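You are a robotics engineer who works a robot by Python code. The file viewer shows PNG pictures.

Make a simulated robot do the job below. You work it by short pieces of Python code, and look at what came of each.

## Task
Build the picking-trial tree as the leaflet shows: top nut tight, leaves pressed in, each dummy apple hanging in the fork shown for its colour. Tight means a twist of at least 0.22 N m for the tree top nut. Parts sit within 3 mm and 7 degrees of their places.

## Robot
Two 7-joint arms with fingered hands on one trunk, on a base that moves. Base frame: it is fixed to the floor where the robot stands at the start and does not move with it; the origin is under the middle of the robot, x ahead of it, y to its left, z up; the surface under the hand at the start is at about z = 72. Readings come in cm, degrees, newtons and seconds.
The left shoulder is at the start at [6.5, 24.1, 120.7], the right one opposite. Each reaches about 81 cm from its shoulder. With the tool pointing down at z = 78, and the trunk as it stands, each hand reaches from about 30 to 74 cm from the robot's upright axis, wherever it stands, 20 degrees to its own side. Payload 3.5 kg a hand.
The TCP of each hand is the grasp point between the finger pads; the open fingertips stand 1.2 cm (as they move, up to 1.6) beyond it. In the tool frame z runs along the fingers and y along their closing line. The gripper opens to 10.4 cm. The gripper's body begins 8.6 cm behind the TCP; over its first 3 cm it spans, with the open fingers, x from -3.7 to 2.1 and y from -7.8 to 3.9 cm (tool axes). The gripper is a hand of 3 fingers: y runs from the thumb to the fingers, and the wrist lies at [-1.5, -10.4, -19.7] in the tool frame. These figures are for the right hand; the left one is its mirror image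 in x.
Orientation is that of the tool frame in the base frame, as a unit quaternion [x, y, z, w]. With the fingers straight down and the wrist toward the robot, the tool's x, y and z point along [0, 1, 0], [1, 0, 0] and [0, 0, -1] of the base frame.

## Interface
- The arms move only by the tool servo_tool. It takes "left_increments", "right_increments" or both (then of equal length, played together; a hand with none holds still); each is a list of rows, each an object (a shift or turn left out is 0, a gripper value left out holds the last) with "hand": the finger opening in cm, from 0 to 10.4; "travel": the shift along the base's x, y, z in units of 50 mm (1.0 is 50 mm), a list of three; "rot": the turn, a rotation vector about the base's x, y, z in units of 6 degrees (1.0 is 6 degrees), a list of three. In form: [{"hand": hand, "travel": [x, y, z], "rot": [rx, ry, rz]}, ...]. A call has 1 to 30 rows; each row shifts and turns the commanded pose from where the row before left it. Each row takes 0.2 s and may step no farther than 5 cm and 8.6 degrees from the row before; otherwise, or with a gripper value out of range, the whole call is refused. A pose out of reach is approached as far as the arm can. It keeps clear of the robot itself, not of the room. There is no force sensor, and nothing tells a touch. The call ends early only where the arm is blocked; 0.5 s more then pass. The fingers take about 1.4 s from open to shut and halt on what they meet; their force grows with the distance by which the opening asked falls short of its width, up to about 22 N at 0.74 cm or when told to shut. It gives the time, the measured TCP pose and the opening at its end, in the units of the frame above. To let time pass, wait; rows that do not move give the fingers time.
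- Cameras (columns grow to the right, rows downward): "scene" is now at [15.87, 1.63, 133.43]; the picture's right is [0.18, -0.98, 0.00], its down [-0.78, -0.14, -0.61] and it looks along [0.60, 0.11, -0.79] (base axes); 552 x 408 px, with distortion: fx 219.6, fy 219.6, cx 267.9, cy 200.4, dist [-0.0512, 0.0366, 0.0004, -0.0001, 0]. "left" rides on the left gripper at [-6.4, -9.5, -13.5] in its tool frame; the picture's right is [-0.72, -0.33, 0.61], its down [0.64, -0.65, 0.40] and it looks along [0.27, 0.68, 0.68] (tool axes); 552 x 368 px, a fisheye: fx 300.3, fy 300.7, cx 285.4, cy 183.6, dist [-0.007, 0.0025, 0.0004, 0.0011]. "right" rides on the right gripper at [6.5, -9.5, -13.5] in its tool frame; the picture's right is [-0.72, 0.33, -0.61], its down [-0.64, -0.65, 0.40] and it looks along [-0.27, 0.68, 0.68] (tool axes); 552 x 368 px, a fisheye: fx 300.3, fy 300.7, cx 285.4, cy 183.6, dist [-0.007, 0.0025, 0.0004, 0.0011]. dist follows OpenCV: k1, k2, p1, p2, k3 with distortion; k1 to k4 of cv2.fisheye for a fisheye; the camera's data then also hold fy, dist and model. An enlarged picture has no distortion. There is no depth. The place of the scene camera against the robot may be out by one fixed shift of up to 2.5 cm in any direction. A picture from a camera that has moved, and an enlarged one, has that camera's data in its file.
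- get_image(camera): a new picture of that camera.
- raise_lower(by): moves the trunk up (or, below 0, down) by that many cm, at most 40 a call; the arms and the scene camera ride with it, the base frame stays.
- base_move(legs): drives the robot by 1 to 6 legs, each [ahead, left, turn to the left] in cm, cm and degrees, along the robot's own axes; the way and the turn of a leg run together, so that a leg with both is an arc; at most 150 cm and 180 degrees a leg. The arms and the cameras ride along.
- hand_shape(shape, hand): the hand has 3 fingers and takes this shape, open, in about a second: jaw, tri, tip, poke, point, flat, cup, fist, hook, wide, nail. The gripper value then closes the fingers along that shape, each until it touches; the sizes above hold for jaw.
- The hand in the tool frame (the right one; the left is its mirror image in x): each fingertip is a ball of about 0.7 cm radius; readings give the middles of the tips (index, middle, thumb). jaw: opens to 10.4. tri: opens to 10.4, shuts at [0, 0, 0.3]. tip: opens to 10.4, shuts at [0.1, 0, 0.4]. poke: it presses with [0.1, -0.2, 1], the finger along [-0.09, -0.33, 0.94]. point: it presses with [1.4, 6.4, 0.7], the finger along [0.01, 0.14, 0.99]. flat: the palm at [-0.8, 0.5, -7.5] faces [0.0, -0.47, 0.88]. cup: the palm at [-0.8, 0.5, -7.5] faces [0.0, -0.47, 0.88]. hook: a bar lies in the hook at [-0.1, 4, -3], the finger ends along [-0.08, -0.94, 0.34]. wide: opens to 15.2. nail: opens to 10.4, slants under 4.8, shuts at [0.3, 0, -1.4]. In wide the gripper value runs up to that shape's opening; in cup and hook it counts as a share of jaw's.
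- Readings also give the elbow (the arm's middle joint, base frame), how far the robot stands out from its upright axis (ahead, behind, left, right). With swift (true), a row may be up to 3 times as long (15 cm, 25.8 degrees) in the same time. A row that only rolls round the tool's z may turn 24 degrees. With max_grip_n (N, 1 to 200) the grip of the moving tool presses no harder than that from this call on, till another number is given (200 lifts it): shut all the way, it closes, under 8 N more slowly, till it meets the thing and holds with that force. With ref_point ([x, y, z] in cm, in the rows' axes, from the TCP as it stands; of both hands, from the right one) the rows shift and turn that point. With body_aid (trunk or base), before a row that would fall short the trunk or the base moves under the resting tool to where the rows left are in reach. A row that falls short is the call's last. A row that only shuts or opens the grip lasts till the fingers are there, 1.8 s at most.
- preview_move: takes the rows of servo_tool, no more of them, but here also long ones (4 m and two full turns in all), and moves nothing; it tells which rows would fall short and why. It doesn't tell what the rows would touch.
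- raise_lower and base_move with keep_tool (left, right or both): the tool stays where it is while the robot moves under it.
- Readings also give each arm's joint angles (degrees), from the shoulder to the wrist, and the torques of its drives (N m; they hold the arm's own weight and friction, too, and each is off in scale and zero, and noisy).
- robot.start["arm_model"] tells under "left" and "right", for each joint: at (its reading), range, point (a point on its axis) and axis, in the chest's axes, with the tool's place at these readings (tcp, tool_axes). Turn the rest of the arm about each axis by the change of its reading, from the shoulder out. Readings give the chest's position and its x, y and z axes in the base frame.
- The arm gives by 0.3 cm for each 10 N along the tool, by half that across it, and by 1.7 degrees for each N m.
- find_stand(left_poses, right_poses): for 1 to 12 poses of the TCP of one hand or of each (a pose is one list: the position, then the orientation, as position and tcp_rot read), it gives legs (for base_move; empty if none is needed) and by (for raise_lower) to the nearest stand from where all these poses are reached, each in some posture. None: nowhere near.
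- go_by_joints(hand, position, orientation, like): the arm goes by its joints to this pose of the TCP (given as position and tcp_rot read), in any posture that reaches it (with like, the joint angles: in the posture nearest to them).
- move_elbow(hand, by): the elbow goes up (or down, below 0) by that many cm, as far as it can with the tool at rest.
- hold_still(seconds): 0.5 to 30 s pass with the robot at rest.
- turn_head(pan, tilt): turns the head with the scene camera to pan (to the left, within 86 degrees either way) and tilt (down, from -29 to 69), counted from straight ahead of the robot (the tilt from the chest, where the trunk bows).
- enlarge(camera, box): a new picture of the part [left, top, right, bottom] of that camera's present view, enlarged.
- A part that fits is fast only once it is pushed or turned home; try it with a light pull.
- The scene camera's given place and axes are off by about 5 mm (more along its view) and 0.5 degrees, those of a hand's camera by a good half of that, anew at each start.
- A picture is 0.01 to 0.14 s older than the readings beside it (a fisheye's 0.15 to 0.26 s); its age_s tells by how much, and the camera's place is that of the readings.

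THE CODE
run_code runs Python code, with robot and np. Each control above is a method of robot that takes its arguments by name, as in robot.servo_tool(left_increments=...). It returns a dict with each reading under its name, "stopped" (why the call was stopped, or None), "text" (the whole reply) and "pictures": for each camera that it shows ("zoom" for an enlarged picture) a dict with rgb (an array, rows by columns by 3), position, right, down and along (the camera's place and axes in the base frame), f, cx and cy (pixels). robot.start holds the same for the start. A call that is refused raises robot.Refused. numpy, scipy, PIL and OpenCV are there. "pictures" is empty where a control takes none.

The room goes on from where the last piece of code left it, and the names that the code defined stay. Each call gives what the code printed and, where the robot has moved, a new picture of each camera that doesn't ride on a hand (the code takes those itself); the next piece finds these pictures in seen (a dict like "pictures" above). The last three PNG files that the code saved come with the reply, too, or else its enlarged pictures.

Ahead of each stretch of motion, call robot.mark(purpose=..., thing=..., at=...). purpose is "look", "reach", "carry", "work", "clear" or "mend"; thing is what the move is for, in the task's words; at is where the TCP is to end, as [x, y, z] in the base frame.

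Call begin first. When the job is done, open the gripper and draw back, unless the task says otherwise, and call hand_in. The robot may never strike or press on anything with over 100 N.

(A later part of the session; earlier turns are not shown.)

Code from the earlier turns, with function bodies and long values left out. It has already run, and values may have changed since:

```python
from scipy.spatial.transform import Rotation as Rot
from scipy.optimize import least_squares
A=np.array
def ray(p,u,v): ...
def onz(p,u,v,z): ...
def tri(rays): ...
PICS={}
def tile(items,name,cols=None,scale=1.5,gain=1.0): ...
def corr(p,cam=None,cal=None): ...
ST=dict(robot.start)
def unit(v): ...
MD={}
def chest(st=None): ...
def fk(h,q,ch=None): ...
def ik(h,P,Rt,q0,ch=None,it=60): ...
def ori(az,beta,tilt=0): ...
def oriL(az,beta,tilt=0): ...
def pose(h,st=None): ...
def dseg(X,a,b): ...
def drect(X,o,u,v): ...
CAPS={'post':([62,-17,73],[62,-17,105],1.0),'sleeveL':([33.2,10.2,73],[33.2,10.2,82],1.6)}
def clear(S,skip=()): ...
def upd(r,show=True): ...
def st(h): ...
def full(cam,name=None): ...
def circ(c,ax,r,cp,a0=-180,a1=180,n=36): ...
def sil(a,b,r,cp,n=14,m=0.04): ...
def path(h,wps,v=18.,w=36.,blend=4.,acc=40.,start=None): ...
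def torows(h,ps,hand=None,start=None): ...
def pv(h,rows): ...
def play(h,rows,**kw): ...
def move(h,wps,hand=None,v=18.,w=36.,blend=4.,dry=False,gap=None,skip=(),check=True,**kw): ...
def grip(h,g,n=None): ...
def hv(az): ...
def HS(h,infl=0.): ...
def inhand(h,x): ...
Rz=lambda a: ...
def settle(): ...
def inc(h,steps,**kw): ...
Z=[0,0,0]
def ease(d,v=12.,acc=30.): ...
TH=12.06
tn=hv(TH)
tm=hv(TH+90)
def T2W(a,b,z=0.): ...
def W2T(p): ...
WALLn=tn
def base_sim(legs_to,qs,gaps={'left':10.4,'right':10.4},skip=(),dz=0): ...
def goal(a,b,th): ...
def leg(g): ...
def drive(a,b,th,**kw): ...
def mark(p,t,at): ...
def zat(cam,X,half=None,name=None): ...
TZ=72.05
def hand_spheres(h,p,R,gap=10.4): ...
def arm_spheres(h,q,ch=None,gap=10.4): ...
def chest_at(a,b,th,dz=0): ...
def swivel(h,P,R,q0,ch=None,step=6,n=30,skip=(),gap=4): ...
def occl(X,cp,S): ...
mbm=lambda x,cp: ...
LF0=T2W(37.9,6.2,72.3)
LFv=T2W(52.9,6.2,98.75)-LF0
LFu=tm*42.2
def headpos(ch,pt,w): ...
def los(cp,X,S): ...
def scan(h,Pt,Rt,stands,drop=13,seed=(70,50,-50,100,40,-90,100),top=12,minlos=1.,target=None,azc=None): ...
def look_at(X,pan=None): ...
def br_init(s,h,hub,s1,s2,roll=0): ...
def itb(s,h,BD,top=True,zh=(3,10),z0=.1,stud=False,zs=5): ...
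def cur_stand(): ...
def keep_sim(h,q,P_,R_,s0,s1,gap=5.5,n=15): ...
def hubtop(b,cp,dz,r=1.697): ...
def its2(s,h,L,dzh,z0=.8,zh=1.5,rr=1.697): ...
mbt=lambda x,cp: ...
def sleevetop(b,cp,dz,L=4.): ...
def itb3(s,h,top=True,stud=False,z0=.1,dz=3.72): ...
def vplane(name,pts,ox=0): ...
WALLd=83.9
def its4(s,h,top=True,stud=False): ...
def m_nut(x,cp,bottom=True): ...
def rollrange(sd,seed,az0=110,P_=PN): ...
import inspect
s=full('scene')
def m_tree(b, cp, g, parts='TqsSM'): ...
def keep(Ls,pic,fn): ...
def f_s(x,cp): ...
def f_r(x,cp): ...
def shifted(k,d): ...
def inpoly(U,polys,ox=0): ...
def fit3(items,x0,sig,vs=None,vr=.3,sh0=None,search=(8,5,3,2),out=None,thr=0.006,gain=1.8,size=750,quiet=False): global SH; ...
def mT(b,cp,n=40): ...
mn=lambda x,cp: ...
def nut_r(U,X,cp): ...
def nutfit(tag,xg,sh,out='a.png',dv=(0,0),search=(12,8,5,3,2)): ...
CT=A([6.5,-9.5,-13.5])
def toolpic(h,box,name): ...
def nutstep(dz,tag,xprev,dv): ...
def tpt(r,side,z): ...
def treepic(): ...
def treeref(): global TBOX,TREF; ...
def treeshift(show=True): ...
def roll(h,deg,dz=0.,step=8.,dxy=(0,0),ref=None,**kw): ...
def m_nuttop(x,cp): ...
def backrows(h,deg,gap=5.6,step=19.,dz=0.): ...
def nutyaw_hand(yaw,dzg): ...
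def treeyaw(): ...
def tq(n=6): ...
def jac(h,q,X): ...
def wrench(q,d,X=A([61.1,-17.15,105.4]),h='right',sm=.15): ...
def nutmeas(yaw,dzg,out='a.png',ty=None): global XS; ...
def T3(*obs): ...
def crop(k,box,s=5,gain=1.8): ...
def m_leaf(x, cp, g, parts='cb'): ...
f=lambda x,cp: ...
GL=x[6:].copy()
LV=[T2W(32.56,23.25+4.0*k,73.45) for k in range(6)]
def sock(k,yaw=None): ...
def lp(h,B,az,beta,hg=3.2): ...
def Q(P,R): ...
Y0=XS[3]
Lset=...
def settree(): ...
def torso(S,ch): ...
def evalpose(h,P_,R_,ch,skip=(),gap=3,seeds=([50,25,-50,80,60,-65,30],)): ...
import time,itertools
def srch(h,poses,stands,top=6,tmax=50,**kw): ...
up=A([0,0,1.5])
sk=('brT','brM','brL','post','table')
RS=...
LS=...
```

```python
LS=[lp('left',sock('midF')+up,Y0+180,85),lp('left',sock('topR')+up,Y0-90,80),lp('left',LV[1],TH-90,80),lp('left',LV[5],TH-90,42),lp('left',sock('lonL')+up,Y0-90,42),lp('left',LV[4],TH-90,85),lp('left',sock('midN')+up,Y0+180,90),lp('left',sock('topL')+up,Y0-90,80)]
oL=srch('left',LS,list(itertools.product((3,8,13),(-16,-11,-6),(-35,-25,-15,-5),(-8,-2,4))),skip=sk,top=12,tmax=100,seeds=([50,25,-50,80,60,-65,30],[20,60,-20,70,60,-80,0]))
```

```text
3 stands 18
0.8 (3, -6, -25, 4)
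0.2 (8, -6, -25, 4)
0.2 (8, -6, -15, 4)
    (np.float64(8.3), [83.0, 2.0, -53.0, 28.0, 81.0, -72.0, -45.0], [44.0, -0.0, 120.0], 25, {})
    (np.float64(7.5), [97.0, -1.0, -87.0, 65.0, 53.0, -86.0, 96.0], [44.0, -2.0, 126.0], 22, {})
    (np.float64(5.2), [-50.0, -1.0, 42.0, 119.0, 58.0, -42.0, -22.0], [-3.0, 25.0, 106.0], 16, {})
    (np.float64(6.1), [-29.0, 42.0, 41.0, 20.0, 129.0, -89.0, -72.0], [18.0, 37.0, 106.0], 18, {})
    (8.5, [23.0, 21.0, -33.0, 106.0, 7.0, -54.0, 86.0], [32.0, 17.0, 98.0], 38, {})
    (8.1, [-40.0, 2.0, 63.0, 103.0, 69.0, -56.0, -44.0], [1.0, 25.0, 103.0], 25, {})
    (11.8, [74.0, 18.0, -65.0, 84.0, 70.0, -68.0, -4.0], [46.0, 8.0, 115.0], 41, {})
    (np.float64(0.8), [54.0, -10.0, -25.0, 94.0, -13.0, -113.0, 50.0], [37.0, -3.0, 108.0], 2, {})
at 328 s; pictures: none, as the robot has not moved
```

```python
LS=[lp('left',sock('midF')+up,Y0+180,85),lp('left',sock('topR')+up,Y0-90,72),lp('left',LV[1],TH-90,72),lp('left',LV[5],TH-90,42),lp('left',sock('lonL')+up,Y0-90,42),lp('left',LV[4],TH-90,85),lp('left',sock('midN')+up,Y0+180,90),lp('left',sock('topL')+up,Y0-90,52),lp('left',LV[2],TH-90,52)]
oL=srch('left',LS,list(itertools.product((0,4,8,12),(-14,-10,-6,-2),(-30,-20,-10),(-6,-1,4))),skip=sk,top=12,tmax=150,seeds=([50,25,-50,80,60,-65,30],[20,60,-20,70,60,-80,0]))
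```

```text
24 stands 30
6.7 (4, -14, -10, -6)
6.4 (4, -6, -20, -1)
6.3 (4, -10, -20, -1)
5.6 (0, -10, -20, -6)
5.5 (0, -6, -30, -1)
5.1 (8, -10, -10, -1)
5.0 (8, -6, -20, 4)
5.0 (12, -10, -10, -1)
4.9 (8, -6, -20, -1)
4.2 (4, -2, -30, 4)
3.8 (4, -6, -20, -6)
3.8 (8, -2, -20, 4)
    (np.float64(7.5), [99.0, -1.0, -66.0, 40.0, 97.0, -78.0, -38.0], [45.0, -0.0, 115.0], 22, {})
    (np.float64(7.8), [118.0, 0.0, -88.0, 81.0, 68.0, -81.0, 101.0], [44.0, 0.0, 124.0], 23, {})
    (np.float64(7.5), [-40.0, 15.0, 56.0, 121.0, 78.0, -67.0, -23.0], [-3.0, 22.0, 95.0], 23, {})
    (6.7, [-23.0, 56.0, 41.0, 32.0, 125.0, -94.0, -58.0], [14.0, 35.0, 101.0], 21, {})
    (7.8, [31.0, 10.0, -27.0, 120.0, 19.0, -75.0, 67.0], [30.0, 10.0, 88.0], 24, {})
    (8.1, [-15.0, 15.0, 75.0, 107.0, 62.0, -90.0, -44.0], [7.0, 20.0, 89.0], 25, {})
    (11.7, [100.0, 15.0, -78.0, 91.0, 92.0, -66.0, -2.0], [47.0, 8.0, 115.0], 38, {})
    (7.2, [87.0, 24.0, -58.0, 115.0, 48.0, -87.0, 102.0], [46.0, 13.0, 110.0], 28, {})
    (6.9, [-30.0, 23.0, 63.0, 95.0, 95.0, -84.0, -31.0], [3.0, 24.0, 93.0], 31, {})
at 328 s; pictures: none, as the robot has not moved
```

```python
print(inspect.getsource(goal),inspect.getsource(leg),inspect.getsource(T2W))
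SL=(4,-8,-20,-1); chL=chest_at(*SL)
Ppark=T2W(43,-49,94); Rpark=ori(TH+81,20)
print(evalpose('right',Ppark,Rpark,chL,gap=5))
cam=Ppark+Rpark@CT; print('cam',W2T(cam))
for k in ('lonL','midN','midF','topL','topR'):
    d=Rpark.T@unit(sock(k)+[0,0,1]-cam); c=A([[-.72,.33,-.61],[-.64,-.65,.40],[-.27,.68,.68]])@d; th=np.arccos(c[2]); u=285+300*th*c[0]/np.hypot(*c[:2]); v=184+300*th*c[1]/np.hypot(*c[:2])
    X=sock(k)+[0,0,.8]
    print(k,round(u),round(v),los(cam+4*unit(X-cam),X,hand_spheres('right',Ppark,Rpark,3)[:-8]),{n:round(float(dseg(np.linspace(cam,X-1.5*unit(X-cam),200),a,b).min()-r),1) for n,(a,b,r) in CAPS.items() if n in('post','brM','brT')})
# the same pose against the robot at the present stand
cs=cur_stand(); dR=Rz(cs[2]-SL[2]); Pnow=T2W(cs[0],cs[1],0)+dR@(Ppark-T2W(SL[0],SL[1],0))+[0,0,cs[3]-SL[3]]; Rnow=dR@Rpark; print(W2T(Pnow))
p,R=pose('right'); wps=[(p+[0,0,5],R),(Pnow,Rnow)]
move('right',wps,gap=5,dry=True,skip=('post',))
```

```text
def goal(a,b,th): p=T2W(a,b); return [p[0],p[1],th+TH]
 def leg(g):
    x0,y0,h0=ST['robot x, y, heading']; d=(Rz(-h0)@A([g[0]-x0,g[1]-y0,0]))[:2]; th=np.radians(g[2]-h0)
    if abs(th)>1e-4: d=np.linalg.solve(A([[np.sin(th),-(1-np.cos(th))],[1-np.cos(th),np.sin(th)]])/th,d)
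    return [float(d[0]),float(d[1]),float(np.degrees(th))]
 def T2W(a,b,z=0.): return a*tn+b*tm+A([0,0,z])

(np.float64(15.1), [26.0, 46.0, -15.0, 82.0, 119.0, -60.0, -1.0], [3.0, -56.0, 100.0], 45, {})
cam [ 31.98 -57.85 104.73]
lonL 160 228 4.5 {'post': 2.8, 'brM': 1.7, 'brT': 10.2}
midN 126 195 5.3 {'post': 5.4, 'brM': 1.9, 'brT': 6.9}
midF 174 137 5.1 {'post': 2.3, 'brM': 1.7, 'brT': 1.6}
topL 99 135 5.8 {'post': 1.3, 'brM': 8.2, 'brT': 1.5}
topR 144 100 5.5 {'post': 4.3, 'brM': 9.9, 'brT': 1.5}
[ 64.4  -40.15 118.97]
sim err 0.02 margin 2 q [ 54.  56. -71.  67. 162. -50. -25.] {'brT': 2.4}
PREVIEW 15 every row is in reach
at 328 s; pictures: scene
```

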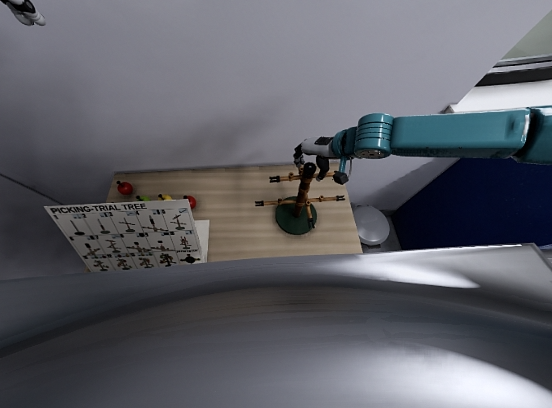

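```python
Rpark=ori(TH+81,26); Ppark=T2W(43,-49,93.5); Pnow=T2W(cs[0],cs[1],0)+dR@(Ppark-T2W(SL[0],SL[1],0))+[0,0,cs[3]-SL[3]]; Rnow=dR@Rpark
mark('clear','tree top nut',Pnow)
p,R=pose('right'); move('right',[(p+[0,0,6],R),(Pnow,Rnow)],gap=5,skip=('post',),v=20,w=40,blend=3)
st('right')
qs={h:A(ST[h+'_joint angles']) for h in('left','right')}
base_sim(goal(*SL[:3]),qs,{'left':10.4,'right':5.3})
for dz in (10,-1):
    print(dz,{h:{k:v for k,v in clear(arm_spheres(h,qs[h],chest_at(*SL[:3],dz),6)).items() if v<10} for h in qs})
```

```text
sim err 0.02 margin 8 q [ 56.  58. -74.  71. 156. -46. -23.] {'brT': 2.5}
right at [ 71.56 -25.96 118.67] err [ 0.19 -0.15  0.2 ] [-0.25 -0.1   0.03] gap 5.21 q [ 50.  56. -64.  70. 148. -48. -18.] t 331.6
right p [ 71.56 -25.96 118.67] z [-0.36  0.82 -0.44] y [ 0.92  0.4  -0.  ] gap 5.21 q [ 50.  56. -64.  70. 148. -48. -18.] elbow [ 44. -55. 134.] t 331.6
left {} tcp end (table) [ 52.58   5.99 140.13] elbow [ 39.11  30.78 140.54]
right {} tcp end (table) [ 43.16 -49.32 118.75] elbow [  4.02 -58.85 134.05]
10 {'left': {}, 'right': {}}
-1 {'left': {}, 'right': {'brL': 9.4, 'aY2': 8.9}}
at 332 s; pictures: scene
```

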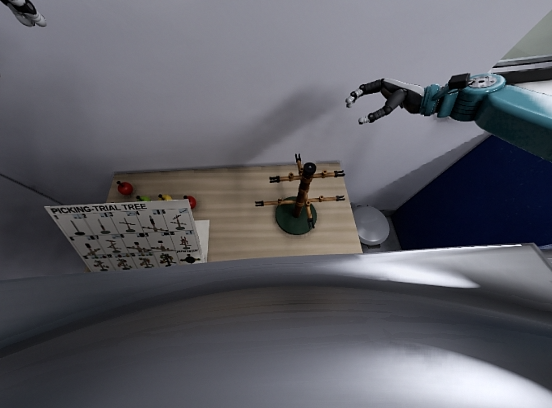

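```python
c0=corr(s) if isinstance(s,dict) else None
print(type(s))
c1=corr(full('scene'))
for u,v in ((388,222),(420,252)): print(W2T(onz(c1,u,v,0)).round(0))
if c0:
    for u,v in ((655,507),(575,388)): print(W2T(onz(c0,u/1.5,v/1.5,0)).round(0))
    X,e=tri([ray(c0,695/1.5,192/1.5),ray(c1,521,114)]); print(W2T(X).round(0),e)
```

```text
<class 'dict'>
[  77. -112.    0.]
[  53. -129.    0.]
[  38. -115.    0.]
[  87. -124.    0.]
[  84. -119.   95.] [0.3414965520954004, 0.3414965520954072]
at 332 s; pictures: none, as the robot has not moved
```

```python
Pl,Rl=lp('left',LV[5],TH-90,42)
mark('reach','leaf',Pl)
drive(*SL[:3])
r=upd(robot.raise_lower(by=-25)); st('right'); st('left'); print(cur_stand())
look_at(T2W(40,5,85))
```

```text
base [5.26, -7.22, -8.2] goal [5.58, -6.99, -7.94] table [ 3.64 -8.16] -20.3 chest [5.92, -7.28, 145.17] t 333.7
right p [ 52.36 -39.57  93.73] z [-0.04  0.9  -0.44] y [1.   0.05 0.  ] gap 5.21 q [ 28.  49. -18.  83. 115. -59.   0.] elbow [ 15. -55. 102.] t 337.3
left p [ 50.09  16.58 115.2 ] z [ 0.  0. -1.] y [ 0.99 -0.14  0.  ] gap 10.38 q [  72.   60.  -21.  132.   75. -114.   51.] elbow [ 34.  39. 116.] t 337.3
[  3.62  -8.16 -20.26  -0.71]
head [40.0, 57.0]
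at 339 s; pictures: scene
```

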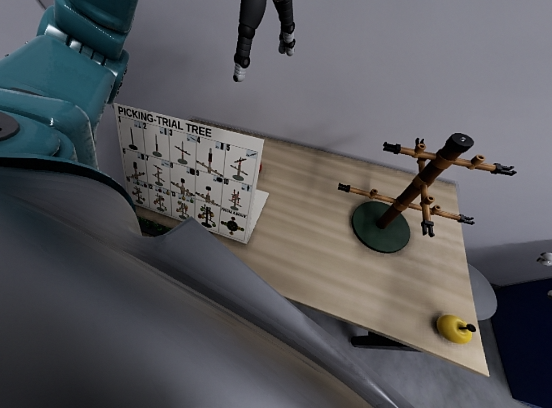

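```python
for k in range(6): CAPS['lf%d'%k]=(LV[k]+[0,0,1],LV[k]+[0,0,5],1.1)
CAPS['rack']=(T2W(32.56,22.8,72.3),T2W(32.56,43.7,72.3),1.15)
def simfull(h,ps,gap,skip=(),q=None,ch=None,every=4):
    q=A(ST[h+'_joint angles'],float) if q is None else A(q,float); ch=ch or chest(); m=MD[h]
    for i,(P_,R_) in enumerate(ps):
        q,e=ik(h,P_,R_,q,ch)
        if i%every==every-1 or i==len(ps)-1:
            S=arm_spheres(h,q,ch,gap); c=clear(S,skip); c['torso']=round(torso(np.vstack([S[:-20],S[-20::2]]),ch),1)
            print(i,W2T(P_).round(0),'e',round(e,1),'q',q.round(0),'mg',round(min((q-m['rng'][:,0]).min(),(m['rng'][:,1]-q).min())),'el',W2T(fk(h,q,ch)[2][3]).round(0),{k:v for k,v in c.items() if v<5})
    return q
Pl,Rl=lp('left',LV[5],TH-90,42)
wps=[(T2W(36,26,104),oriL(TH-90,70)),(T2W(32.5,44,88),Rl),(Pl+[0,0,5.5],Rl)]
ps=path('left',wps,22,40,6); q=simfull('left',ps,2.5); print(pv('left',torows('left',ps)))
simfull('left',path('left',[(Pl,Rl)],start=(Pl+[0,0,5.5],Rl)),2.5,q=q)
```

```text
3 [ 46.  14. 111.] e 1.2 q [  18.   61.   40.  144.   84. -114.   48.] mg 0 el [ 32.  36. 108.] {}
7 [ 36.  27. 103.] e 0.0 q [ -18.   25.   93.  142.   92. -114.   17.] mg 0 el [13. 31. 97.] {}
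11 [33. 40. 92.] e 0.0 q [ -20.   23.   94.   93.   88. -114.  -21.] mg 1 el [11. 30. 96.] {}
15 [33. 43. 83.] e 0.0 q [ -20.   30.   89.   59.   83. -109.  -43.] mg 6 el [14. 33. 98.] {'lf4': 3.9, 'lf5': 1.8}
left hand would fall short: row 4, 5, 6, 7, 8 (row 4: joint 4 at its end (1 is at the shoulder); short by 3.0 cm and 3.0 degrees; another posture of the arm reaches the last pose; with body_aid the robot looks for a place from which the rows are in reach)
3 [33. 43. 77.] e 0.0 q [ -18.   33.   85.   42.   79. -104.  -56.] mg 11 el [16. 33. 99.] {'leaflet': 3.4, 'table': 3.1, 'lf4': 2.1, 'lf5': -0.0, 'rack': 2.2}
at 339 s; pictures: scene
```

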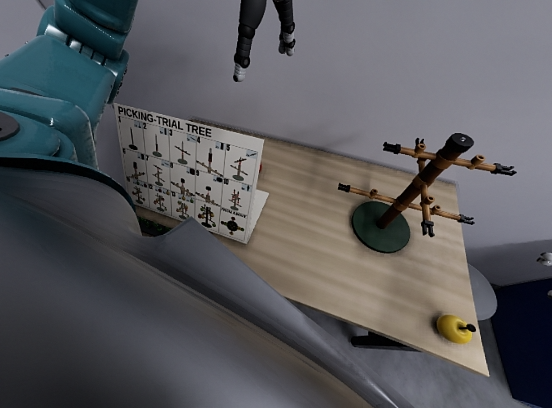

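```python
def azb(R,h='left'):
    z=R[:,2]; y=R[:,1]; s=1 if h=='right' else -1
    az=np.degrees(np.arctan2(y[1],y[0]))+90*s-TH; return round((az+180)%360-180), round(np.degrees(np.arcsin(-z[2]))), round(np.degrees(np.arcsin(y[2])))
def jpath(h,qs,n=8,gap=2.5,skip=(),ch=None):
    ch=ch or chest(); qs=A(qs,float)
    for a,b in zip(qs,qs[1:]):
        for t in np.linspace(0,1,n+1):
            q=a+(b-a)*t; p,R,pts,_=fk(h,q,ch); S=arm_spheres(h,q,ch,gap); c=clear(S,skip); c['torso']=round(torso(np.vstack([S[:-20],S[-20::2]]),ch),1)
            print(q.round(0),W2T(p).round(0),azb(R,h),'el',W2T(pts[3]).round(0),{k:v for k,v in c.items() if v<5 and not k.startswith('lf')})
ch=chest()
for nm,(P_,R_) in (('pick5+6',(Pl+[0,0,6],Rl)),('lonL',lp('left',sock('lonL')+[0,0,2],Y0-90,42)),('pick4',lp('left',LV[4]+[0,0,6],TH-90,85)),('pick1',lp('left',LV[1]+[0,0,6],TH-90,72))):
    print(nm)
    for t in swivel('left',P_,R_,A([20,40,30,80,40,-70,0.]),ch,step=16,n=7): print('  ',t[0].round(0),round(t[1]),W2T(t[2]).round(0))
```

```text
pick5+6
   [ -26.   30.   83.   60.   93. -104.  -42.] 11 [12. 33. 99.]
   [-40.  33.  68.  60. 114. -92. -45.] 23 [  9.  36. 103.]
   [-52.  39.  54.  60. 135. -81. -52.] 14 [  8.  38. 107.]
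   [-64.  46.  41.  60. 157. -74. -63.] 2 [ 10.  40. 112.]
lonL
   [ 17. -10.  -9. 115.   6. -70.  46.] 13 [23.  4. 91.]
   [ 22.   8. -23. 115.   9. -67.  68.] 29 [29. 12. 92.]
   [ 31.  23. -38. 115.  11. -64.  88.] 29 [34. 17. 95.]
   [ 44.  34. -56. 115.  12. -60. 107.] 29 [ 40.  20. 100.]
   [ 60.  40. -76. 115.  11. -57. 125.] 29 [ 43.  21. 105.]
   [ 77.  41. -96. 115.  10. -55. 141.] 29 [ 46.  21. 111.]
   [  94.   37. -116.  115.    7.  -52.  159.] 13 [ 48.  19. 117.]
pick4
   [  -1.    3.   98.  118.   49. -109.  -54.] 6 [15. 18. 90.]
   [-19.   2.  87. 118.  61. -93. -43.] 22 [ 7. 21. 93.]
   [-38.   5.  75. 118.  71. -75. -35.] 26 [ 1. 24. 99.]
   [-56.  12.  64. 118.  80. -55. -29.] 10 [ -2.  29. 106.]
pick1
   [  -1.  -12.   93.  131.   55. -111.  -41.] 4 [13. 11. 90.]
   [-20. -11.  79. 131.  65. -95. -32.] 12 [ 5. 14. 93.]
   [-38.  -5.  66. 131.  72. -76. -24.] 13 [-1. 20. 98.]
   [-56.   5.  55. 131.  77. -55. -18.] 10 [ -4.  26. 105.]
at 339 s; pictures: none, as the robot has not moved
```

```python
qP5=A([-36,32,72,60,108,-95,-44.]); qLL=A([31,23,-38,115,11,-64,88.])
print('now->pick'); jpath('left',[ST['left_joint angles'],qP5])
print('pick->lonL'); jpath('left',[qP5,qLL])
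```

```text
now->pick
[  72.   60.  -21.  132.   75. -114.   51.] [ 53.   6. 115.] (-110, 90, 0) el [ 42.  31. 115.] {}
[  58.   56.  -10.  123.   79. -111.   39.] [ 54.   6. 112.] (-118, 78, -7) el [ 41.  30. 111.] {}
[  45.   53.    2.  114.   83. -109.   27.] [ 54.   8. 109.] (-125, 67, -11) el [ 39.  30. 107.] {}
[  31.   50.   14.  105.   87. -107.   16.] [ 55.  10. 104.] (-130, 57, -10) el [ 36.  31. 104.] {'leaflet': 4.6}
[  18.   46.   25.   96.   92. -104.    4.] [54. 14. 99.] (-130, 47, -7) el [ 32.  31. 101.] {'leaflet': -0.4}
[   4.   42.   37.   87.   96. -102.   -8.] [52. 20. 93.] (-125, 39, -4) el [27. 32. 99.] {'leaflet': -1.6}
[  -9.   39.   49.   78.  100. -100.  -20.] [48. 27. 88.] (-115, 35, -2) el [21. 33. 98.] {'leaflet': -2.3}
[-23.  36.  60.  69. 104. -97. -32.] [41. 35. 85.] (-103, 36, -1) el [15. 34. 99.] {'leaflet': -1.1}
[-36.  32.  72.  60. 108. -95. -44.] [33. 43. 83.] (-90, 42, 0) el [ 10.  35. 102.] {}
pick->lonL
[-36.  32.  72.  60. 108. -95. -44.] [33. 43. 83.] (-90, 42, 0) el [ 10.  35. 102.] {}
[-28.  31.  58.  67.  96. -91. -28.] [36. 36. 78.] (-94, 36, -16) el [12. 33. 99.] {'leaflet': -0.5, 'table': 3.0, 'rack': 3.8}
[-19.  30.  44.  74.  84. -87. -11.] [40. 28. 74.] (-97, 32, -29) el [15. 31. 97.] {'leaflet': -2.2, 'table': -1.2, 'rack': 3.9}
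[-11.  29.  31.  81.  72. -83.   6.] [44. 21. 71.] (-96, 33, -36) el [18. 29. 95.] {'leaflet': -4.7, 'table': -3.4}
[ -2.  28.  17.  88.  60. -80.  22.] [48. 13. 71.] (-92, 38, -37) el [22. 27. 94.] {'leaflet': -3.3, 'table': -3.6}
[  6.  26.   3.  94.  47. -76.  38.] [53.  4. 73.] (-88, 46, -32) el [25. 24. 93.] {'leaflet': -4.2, 'table': -1.3, 'aR1': 2.3}
[ 14.  25. -10. 101.  35. -72.  55.] [56. -5. 78.] (-86, 51, -22) el [28. 22. 93.] {'leaflet': -4.4, 'table': 3.4}
[ 23.  24. -24. 108.  23. -68.  72.] [ 58. -14.  85.] (-86, 51, -11) el [32. 19. 94.] {'leaflet': 2.5, 'brL': -1.0}
[ 31.  23. -38. 115.  11. -64.  88.] [ 56. -22.  93.] (-88, 42, 0) el [34. 17. 95.] {'post': 4.5, 'brL': 4.5, 'brT': 2.0}
at 339 s; pictures: none, as the robot has not moved
```

```python
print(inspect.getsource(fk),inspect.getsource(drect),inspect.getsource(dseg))
from scipy.interpolate import CubicSpline
from scipy.sparse import lil_matrix
def dists(S,ch,skip=()):
    X=S[:,:3]; D=[drect(X,LF0,LFu,LFv)] if 'leaflet' not in skip else []
    T=np.stack([X@tn,X@tm,X[:,2]],1); d=np.abs(T-[56.2,-.8,TZ-20])-[26.8,52.8,20]
    if 'table' not in skip: D.append(np.linalg.norm(np.maximum(d,0),axis=1)+np.minimum(d.max(1),0)+1.)
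    D.append(WALLd-X@WALLn)
    for k,(a,b,rr) in CAPS.items():
        if k not in skip: D.append(dseg(X,a,b)-rr)
    c,C=ch; L=(X-c)@C; d=np.abs(L-[1.5,0,-20])-[8.5,9,25]; t=np.linalg.norm(np.maximum(d,0),axis=1)+np.minimum(d.max(1),0)-5; D.append(t+2)
    return np.min(D,0)-S[:,3]
def plan(h,goalpose,qguess,q0=None,ch=None,gap=2.5,held=(),skip=(),mg=5.,N=12,lim=14,upright=None,wnull=.5,iters=60,extra=None,via=None):
    """joint-space path (least-motion like the arm's own IK) to a pose; held: spheres in the tool frame"""
    ch=ch or chest(); q0=A(ST[h+'_joint angles'] if q0 is None else q0,float); m=MD[h]; s=1 if h=='right' else -1
    HL=hand_spheres(h,np.zeros(3),np.eye(3),gap)[::2]
    if len(held): HL=np.vstack([HL,held])
    K=[q0]+[A(v,float) for v in (via or [])]+[A(qguess,float)]; Qs=A([np.interp(np.linspace(0,1,N+1),np.linspace(0,1,len(K)),[k[j] for k in K]) for j in range(7)]).T
    def node(q):
        p,R,pts,axs=fk(h,q,ch); t=np.linspace(0,1,6)[:,None]
        S=np.vstack([np.c_[p+HL[:,:3]@R.T,HL[:,3]],np.c_[pts[5]*(1-t)+pts[3]*t,4.4+1.2*t],np.c_[(pts[3]*(1-t)+pts[1]*t),6+0*t][:2]])
        J=np.vstack([np.cross(axs,p-pts).T,20*axs.T]); nv=np.linalg.svd(J)[2][-1]
        return p,R,dists(S,ch,skip),nv,(extra(S) if extra else None)
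    cache={}
    def nd(q):
        k=q.tobytes()
        if k not in cache:
            if len(cache)>4000: cache.clear()
            cache[k]=node(q)
        return cache[k]
    d0=nd(q0)[2]; qe,_=ik(h,*goalpose,qguess,ch); dE=nd(qe)[2]; nh=len(HL)
    def res(y,parts=False):
        Qq=np.vstack([q0,y.reshape(-1,7)]); Nn=[nd(q.copy()) for q in Qq]; out=[]
        for i in range(1,N+1):
            p,R,d,nv,ex=Nn[i]; dq=Qq[i]-Qq[i-1]; need=np.minimum(mg,d0+2.5*i); need[:nh]=np.minimum(need[:nh],dE[:nh]+2.5*(N-i))
            n2=Nn[i-1][3]*np.sign(Nn[i-1][3]@nv)+nv
            r=[dq*.05*A([1,1,1,1,.7,.7,.7]),(p-Nn[i-1][0])*.2,np.maximum(need-d,0)*1.5,np.maximum(m['rng'][:,0]+lim-Qq[i],0)*.25+np.maximum(Qq[i]-m['rng'][:,1]+lim,0)*.25,np.outer(n2,n2)@dq/4*wnull]
            if ex is not None: r.append(np.maximum(mg-ex,0))
            if upright is not None: r.append((R@upright-[0,0,1])*6)
            if i<N: r+=[(Qq[i+1]-2*Qq[i]+Qq[i-1])*.12,(Nn[i+1][0]-2*p+Nn[i-1][0])*.4]
            else: r+=[(p-goalpose[0])*8,Rot.from_matrix(R@goalpose[1].T).as_rotvec()*200]
            out.append(np.concatenate(r))
        return out if parts else np.concatenate(out)
    y=Qs[1:].ravel(); P_=res(y,True); sp=lil_matrix((sum(map(len,P_)),7*N)); o=0
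    for i,r in enumerate(P_): sp[o:o+len(r),max(i-1,0)*7:min(i+2,N)*7]=1; o+=len(r)
    def jac_(y):
        r0=res(y); Jm=np.zeros((len(r0),7*N)); Sp=sp.toarray()>0
        for g in range(3):
            for j in range(7):
                cols=np.arange(g,N,3)*7+j; yy=y.copy(); yy[cols]+=.05; d=(res(yy)-r0)/.05
                for c in cols: Jm[Sp[:,c],c]=d[Sp[:,c]]
        return Jm
    t0=time.time(); sol=least_squares(res,y,jac=jac_,max_nfev=iters,x_scale=10.,ftol=1e-3)
    Qq=np.vstack([q0,sol.x.reshape(-1,7)]); print('plan cost',round(sol.cost,1),'t',round(time.time()-t0,1),'min clear',[round(float(nd(q.copy())[2].min()),1) for q in Qq])
    return Qq
def q2wps(h,Qq,goalpose,ch=None,start=None):
    W=[fk(h,q,ch)[:2] for q in Qq]; n=len(W)-1; p0,R0=start or pose(h); out=[]
    e0=(p0-W[0][0],Rot.from_matrix(R0@W[0][1].T).as_rotvec()); e1=(goalpose[0]-W[-1][0],Rot.from_matrix(goalpose[1]@W[-1][1].T).as_rotvec())
    for i in range(1,n+1):
        t=i/n; out.append((W[i][0]+e0[0]*(1-t)+e1[0]*t,Rot.from_rotvec(e0[1]*(1-t)+e1[1]*t).as_matrix()@W[i][1]))
    return out
G=(Pl+[0,0,6],Rl)
Qq=plan('left',G,qP5,via=[[20,80,30,100,80,-95,10]]); jw=q2wps('left',Qq,G)
for q,(p,R) in zip(Qq[1:],jw): print(q.round(0),W2T(p).round(0),azb(R))
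```

```text
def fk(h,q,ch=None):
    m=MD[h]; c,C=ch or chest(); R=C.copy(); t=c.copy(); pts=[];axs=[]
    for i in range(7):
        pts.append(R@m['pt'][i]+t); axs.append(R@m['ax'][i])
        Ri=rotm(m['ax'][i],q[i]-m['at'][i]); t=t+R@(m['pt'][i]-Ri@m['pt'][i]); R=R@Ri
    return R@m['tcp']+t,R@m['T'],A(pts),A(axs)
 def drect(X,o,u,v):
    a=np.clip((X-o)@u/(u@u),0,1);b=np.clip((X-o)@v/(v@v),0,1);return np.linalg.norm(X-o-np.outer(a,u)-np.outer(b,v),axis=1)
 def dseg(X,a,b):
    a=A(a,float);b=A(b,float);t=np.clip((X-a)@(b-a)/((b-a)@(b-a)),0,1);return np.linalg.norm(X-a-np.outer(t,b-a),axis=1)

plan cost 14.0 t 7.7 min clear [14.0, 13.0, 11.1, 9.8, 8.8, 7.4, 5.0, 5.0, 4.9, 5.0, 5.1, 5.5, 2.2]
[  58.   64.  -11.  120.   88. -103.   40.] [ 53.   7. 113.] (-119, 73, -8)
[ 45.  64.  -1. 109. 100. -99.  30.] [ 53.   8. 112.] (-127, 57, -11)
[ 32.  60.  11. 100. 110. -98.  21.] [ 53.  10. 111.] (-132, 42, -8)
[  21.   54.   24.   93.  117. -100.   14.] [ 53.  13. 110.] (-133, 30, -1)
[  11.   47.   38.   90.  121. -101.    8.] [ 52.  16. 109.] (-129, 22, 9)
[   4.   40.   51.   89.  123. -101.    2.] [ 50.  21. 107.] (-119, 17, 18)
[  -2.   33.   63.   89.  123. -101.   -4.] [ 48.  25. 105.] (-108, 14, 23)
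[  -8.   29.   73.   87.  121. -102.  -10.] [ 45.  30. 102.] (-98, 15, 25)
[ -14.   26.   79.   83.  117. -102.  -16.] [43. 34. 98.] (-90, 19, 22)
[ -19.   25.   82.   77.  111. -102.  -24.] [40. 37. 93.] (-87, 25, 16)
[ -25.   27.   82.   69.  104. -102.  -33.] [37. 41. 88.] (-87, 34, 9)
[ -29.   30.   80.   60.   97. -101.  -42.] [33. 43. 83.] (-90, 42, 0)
at 339 s; pictures: none, as the robot has not moved
```

```python
def go(h,wps,hand=None,gap=2.5,skip=(),v=24,w=40,minclear=1.5,blend=3,run=True,held=(),**kw):
    ps=path(h,wps,v,w,blend); rows=torows(h,ps,hand); q=A(ST[h+'_joint angles'],float); ch=chest(); best={}; em=0; mg=99; m=MD[h]
    for P_,R_ in ps:
        q,e=ik(h,P_,R_,q,ch); em=max(em,e); S=arm_spheres(h,q,ch,gap)
        if len(held): S=np.vstack([np.c_[P_+held[:,:3]@R_.T,held[:,3]],S])
        c=clear(S,skip); c['torso']=round(torso(np.vstack([S[:-20],S[-20::2]]),ch),1); mg=min(mg,(q-m['rng'][:,0]).min(),(m['rng'][:,1]-q).min())
        for k in c: best[k]=min(best.get(k,99),c[k])
    t=pv(h,rows); print('rows',len(rows),'err',round(em,2),'margin',round(mg),'q',q.round(0),{k:v for k,v in best.items() if v<5},t[:200])
    if not run: return q
    if 'every row' not in t or min(best.values())<minclear: raise RuntimeError('not safe')
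    r=play(h,rows,**kw); p,R=pose(h)
    print(h,'at',W2T(p).round(2),'err',(p-ps[-1][0]).round(2),np.degrees(Rot.from_matrix(R@ps[-1][1].T).as_rotvec()).round(1),'gap',ST[h+'_finger_gap'],'q',A(ST[h+'_joint angles']).round(0),'t',ST['t'])
    return r
go('left',jw,hand=3.0,gap=3.0); settle()
zat('left',LV[5]+[0,0,3],70,'l50'); tile([PICS['l50'],full('left')],'a.png',gain=1.6)
```

```text
rows 24 err 0.01 margin 2 q [ -30.   30.   79.   60.   98. -101.  -43.] {'leaflet': 4.6, 'lf4': 4.3, 'lf5': 2.3} every row is in reach
left at [32.64 43.37 83.01] err [ 0.08  0.03 -0.07] [ 0.  -0.2 -0.1] gap 3.07 q [-37.  33.  70.  59. 110. -94. -44.] t 344.1
at 345 s; pictures: scene, a.png
```

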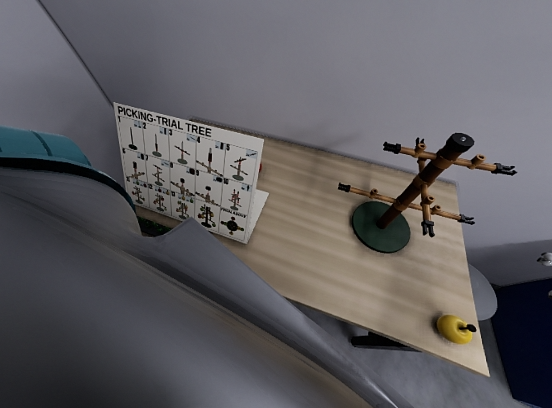

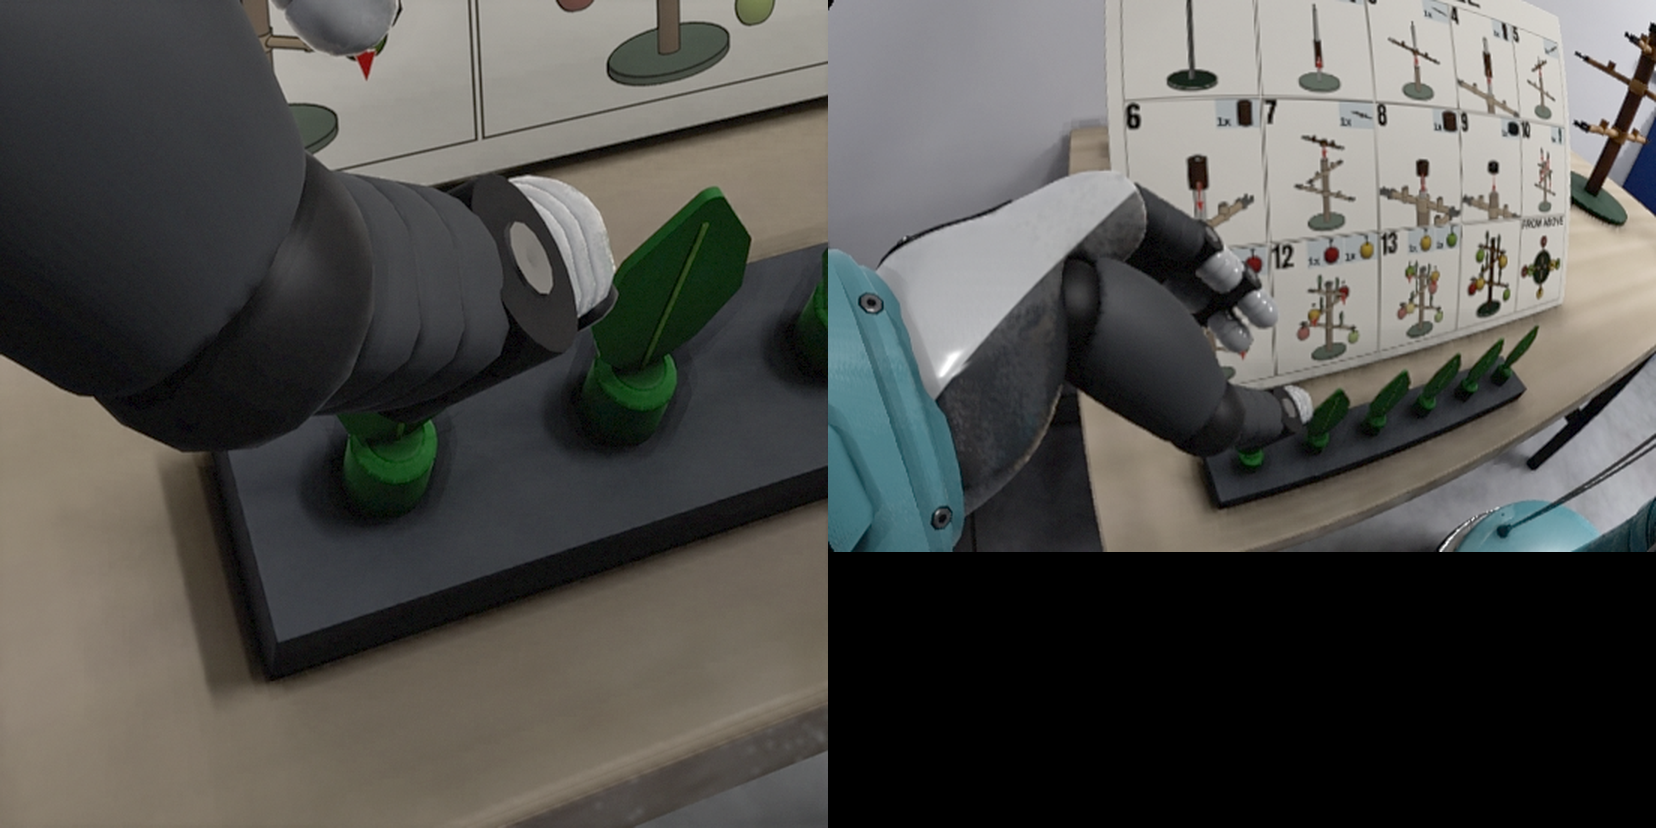

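```python
def rowfit(h,ks,name,half=70,at=None,out='b.png'):
    zat(h,(LV[ks[0]]+LV[ks[-1]])/2+[0,0,2.5] if at is None else at,half,name); S=HS(h,.1)
    def mod(x,cp):
        L=[]
        for k in ks: L+=m_leaf([*(x[:3]+hv(x[3])*4.0*(k-ks[-1])),0,0,x[3]],cp,GL)
        return L
    x=fit3([(name,mod,lambda U,X,cp:occl(X,cp,S))],[*LV[ks[-1]],TH+90],[.5,.5,.2,1.5],vs={h:.001},vr=.001,out=out,search=(16,12,8,5,3,2),size=900,thr=.004)
    print('off the nominal',(x[:3]-LV[ks[-1]]).round(2)); return x
xr=rowfit('left',[3,4,5],'l51',75)
```

```text
fit [22.775, 49.195, 73.434, 102.285]
  sd [0.031, 0.019, 0.04, 0.105] inl ['86/111'] {'left': [0.0, -0.0, 0.0, -0.0, 0.0, -0.0]}
off the nominal [-0.03  0.1  -0.02]
at 345 s; pictures: b.png
```

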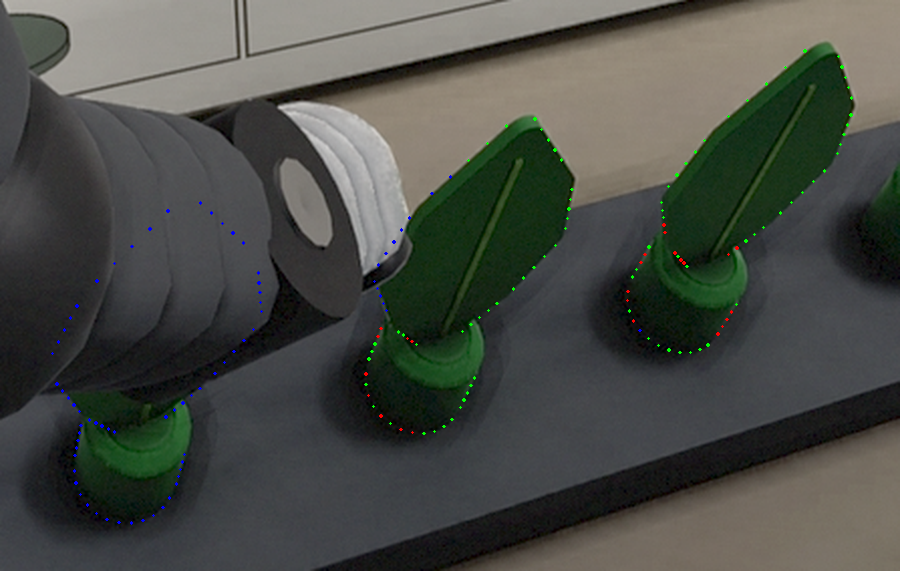

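```python
def lp(h,B,az,beta,hg=3.0):
    R=(ori if h=='right' else oriL)(az,beta); s=1 if h=='right' else -1
    return A(B,float)+[0,0,hg]-R@A([-.25*s,-.05,.37]),R
def tooloff(h,name):
    """TCP as the named hand picture's own pose gives it (same noise as the fit)"""
    p,R=pose(h); return A(PICS[name]['position'])-R@CTs[h]
CTs={'right':A([6.5,-9.5,-13.5]),'left':A([-6.4,-9.5,-13.5])}
p,R=pose('left'); print(p,tooloff('left','l51'))
tgt,_=lp('left',xr[:3],TH-90,42)
inc('left',ease(tgt-(p+tooloff('left','l51'))/2,10)); settle()
zat('left',LV[5]+[0,0,3],60,'l52')
S=HS('left',.1)
xa=fit3([('l52',lambda x,cp:m_leaf(x,cp,GL)+m_leaf([*(x[:3]-4*hv(x[5])),*x[3:]],cp,GL),lambda U,X,cp:occl(X,cp,S))],[*xr[:3],0,0,xr[3]],[.3,.3,.1,0,0,.5],vs={'left':.001},vr=.001,out='b.png',search=(16,12,8,5,3,2),thr=.004)
p,R=pose('left'); print('pinch point in tool',R.T@(xa[:3]+[0,0,3]-tooloff('left','l52')))
tile([PICS['l52']],'a.png',gain=1.8)
```

```text
[22.85 49.25 83.  ] [23.08 49.23 83.01]
left at [22.6  49.41 76.86] gap 3.07 tq [-4.16, 10.0, 2.42, 2.54, 0.63, -0.35, -0.06]
fit [22.747, 49.102, 73.371, 0.0, 0.0, 102.349]
  sd [0.04, 0.016, 0.042, 0.182] inl ['50/70'] {'left': [0.0, 0.0, 0.0, -0.0, -0.0, -0.0]}
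pinch point in tool [0.25 0.02 0.39]
at 346 s; pictures: scene, b.png, a.png
```

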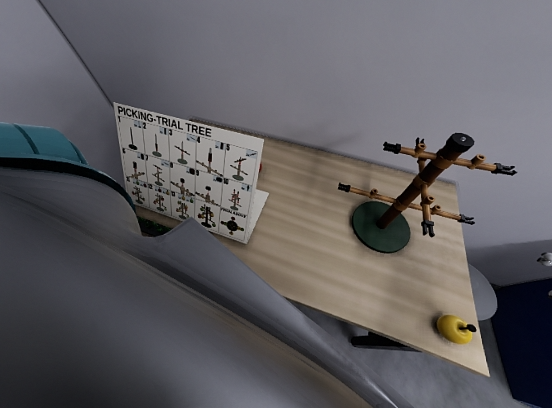

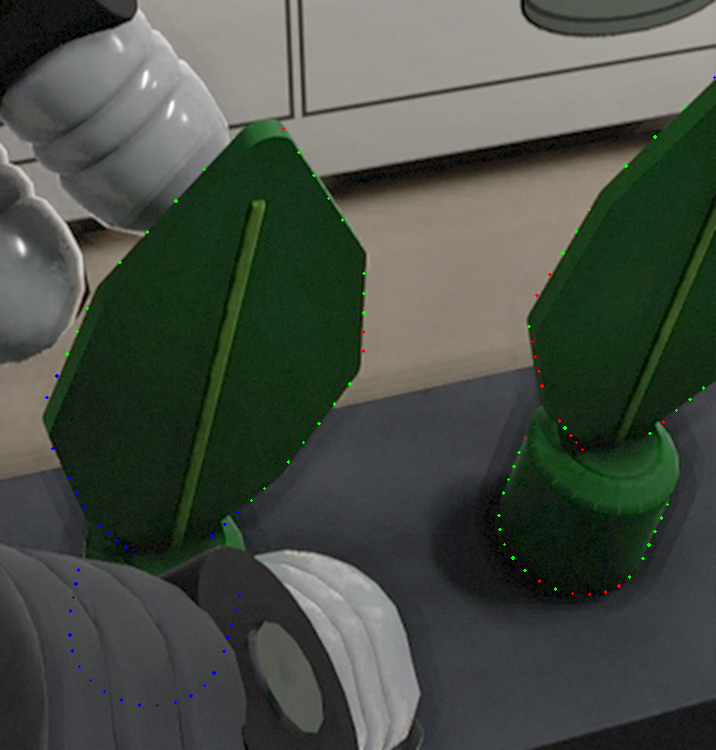

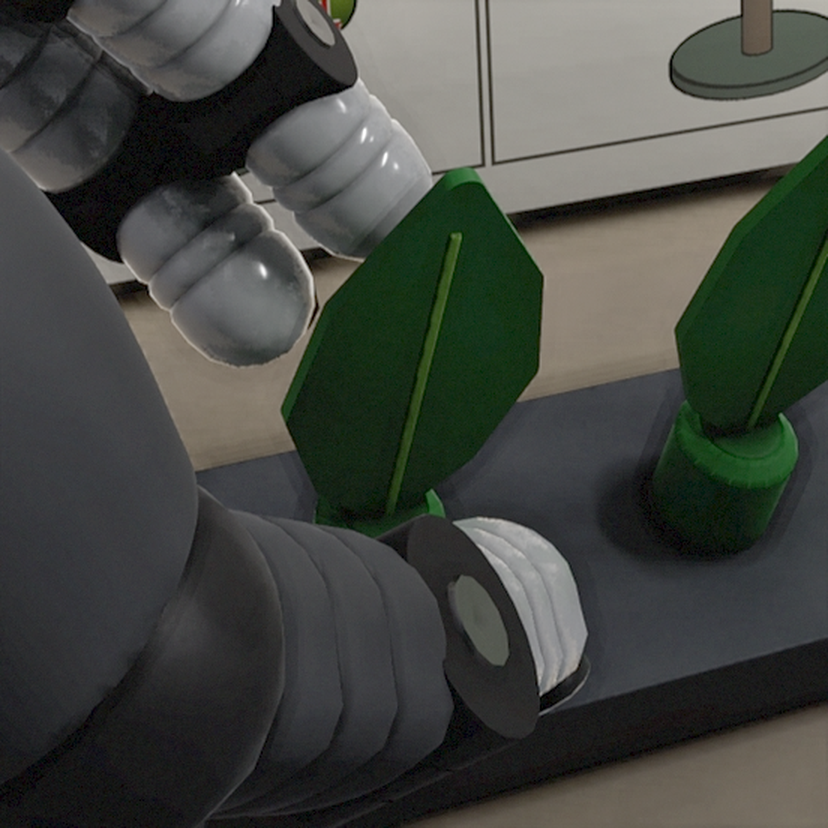

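```python
grip('left',0,15)
zat('left',LV[5]+[0,0,3],60,'l53')
mark('carry','leaf',sock('lonL')+[0,0,3.3])
inc('left',[([0,0,.4],Z,1),([0,0,1.6],Z,2),([0,0,4],Z,2)]); settle()
p,R=pose('left'); zat('left',p+[0,0,-1],60,'l54'); S=HS('left',.05); print(ST['left_fingertips'])
xl=fit3([('l54',lambda x,cp:m_leaf(x,cp,GL,'cb'),lambda U,X,cp:occl(X,cp,S))],[*(tooloff('left','l54')+R@A([.25,0,.39])-[0,0,3]),0,0,xr[3]],[.3,.3,.3,6,6,6],vs={'left':.001},vr=.001,out='b.png',search=(20,14,8,5,3,2),thr=.004)
tile([PICS['l53'],PICS['l54']],'a.png',gain=1.8)
```

```text
gap 0.0 [[-0.71, 0.19, 0.39], [1.12, 0.21, 0.4], [0.02, -0.87, 0.15]] p [22.65 49.43 76.87]
left at [22.75 49.33 82.93] gap 0.0 tq [-5.07, 8.11, 4.18, 3.06, 0.89, -0.36, -0.02]
[[-0.71, 0.19, 0.39], [1.12, 0.21, 0.4], [-0.21, -0.92, 0.14]]
fit [22.6, 48.898, 79.575, -0.995, -0.399, 99.34]
  sd [0.159, 0.068, 0.175, 0.288, 0.465, 1.335] inl ['20/20'] {'left': [0.0, 0.0, 0.0, 0.0, -0.0, 0.0]}
at 350 s; pictures: scene, b.png, a.png
```

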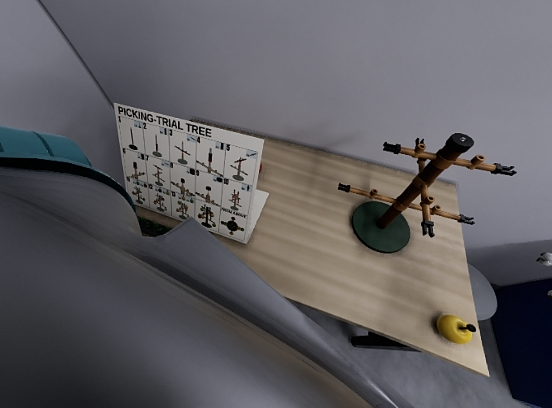

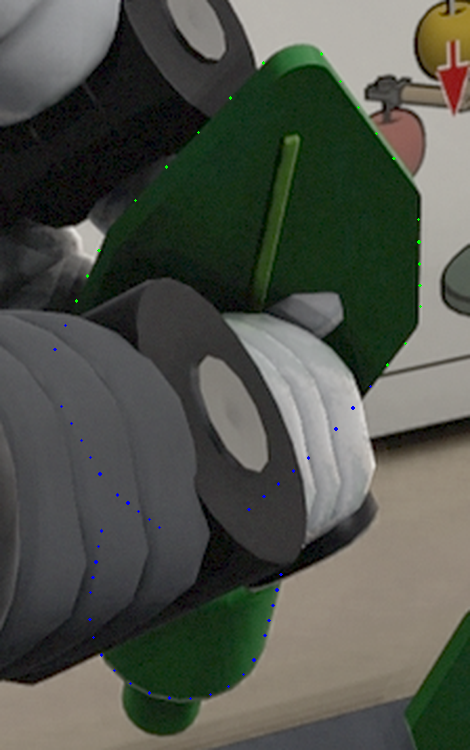

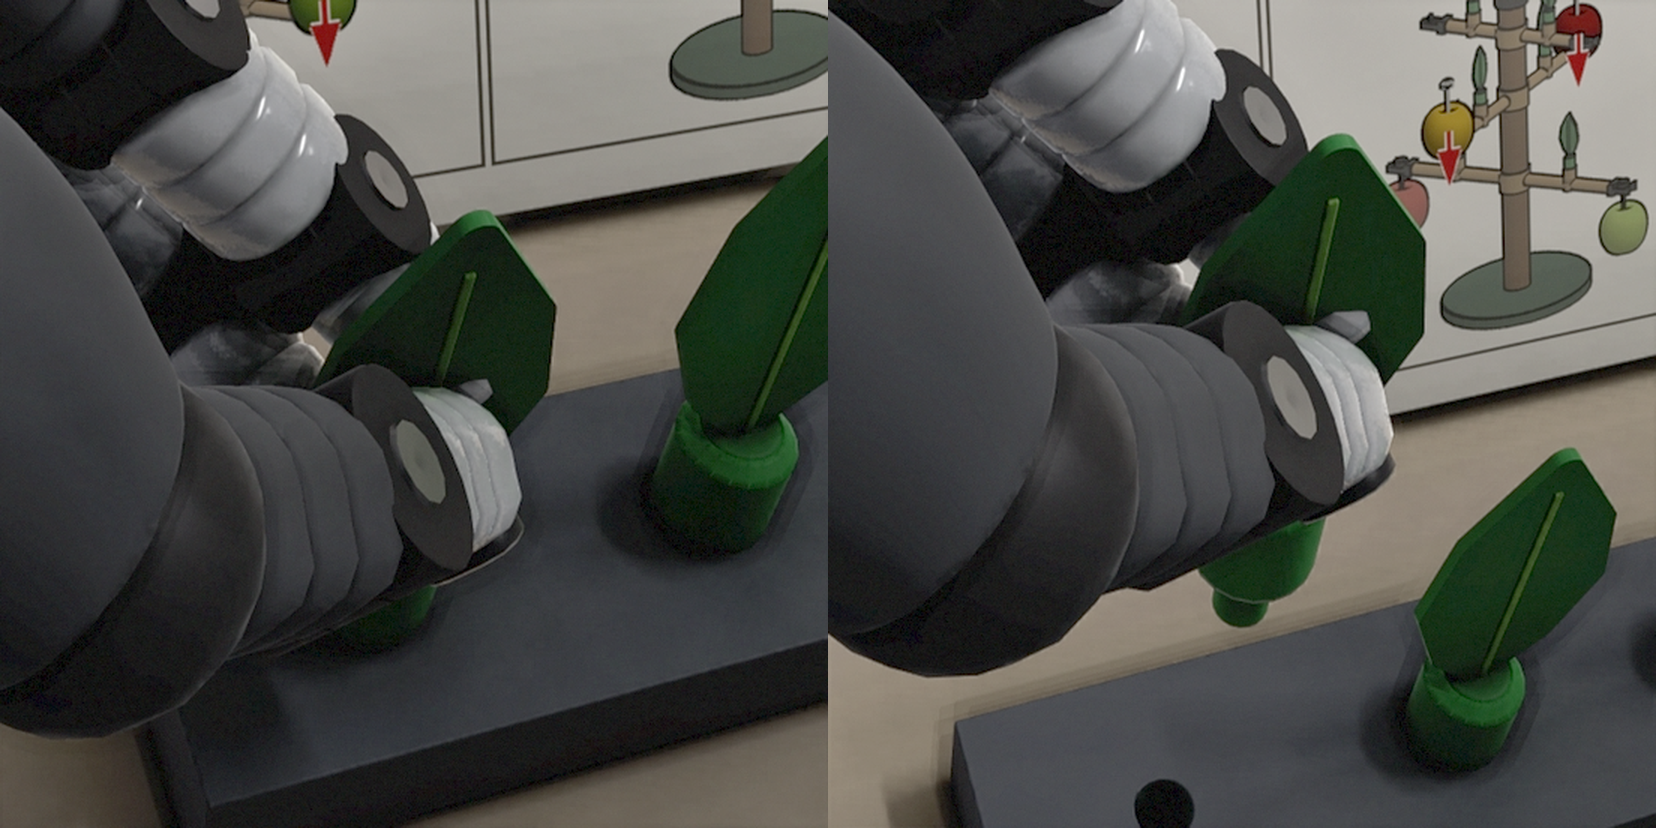

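```python
IHl=inhand('left',xl); IHl=(pose('left')[1].T@(xl[:3]-tooloff('left','l54')),IHl[1]); print(IHl[0])
look_at([61.5,-17,94]); settle()
zat('scene',[61.5,-17,94],58,'s55'); zat('right',[61.5,-17,96],110,'r55')
def m_sock(c,cp,full=True):
    z=A([0,0,1.]); L=[circ(c,z,.747,cp,n=20)]
    if full: L+=sil(c-z*1.15,c-z*.1,.747,cp,4)
    return L
SD={'lonL':(7.5,90,0),'lonR':(7.5,-90,0),'midN':(6.25,180,1),'midF':(6.25,0,1),'topL':(5,90,2),'topR':(5,-90,2)}
def socks(x): return {k:A([x[0],x[1],x[2+i]])+r*hv(x[5+i]+sd) for k,(r,sd,i) in SD.items()}
def m_all(x,cp,ks=SD):
    S_=socks(x); return [l for k in ks for l in m_sock(S_[k],cp)]
TR=fit3([('s55',lambda x,cp:m_all(x,cp,['lonL','lonR','midN','topL','topR'])),('r55',m_all)],[61.51,-17.01,87.25,96.5,103.28,15.5,13.9,13.9],[.5,.5,.2,.2,.2,2,2,2],vs={'scene':.2,'right':.3},out='a.png',search=(10,8,5,3,2),size=850)
```

```text
[ 2.46 -0.17  2.49]
head [-2.0, 39.0]
fit [61.632, -16.784, 87.296, 96.582, 103.283, 13.593, 13.74, 15.122]
  sd [0.16, 0.158, 0.097, 0.096, 0.095, 0.231, 0.233, 0.239] inl ['103/132', '146/166'] {'right': [-0.13, -0.03, -0.07, -0.12, 0.08, 0.18], 'scene': [0.04, -0.02, -0.1, -0.07, -0.96, -0.17]}
at 352 s; pictures: scene, a.png
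```

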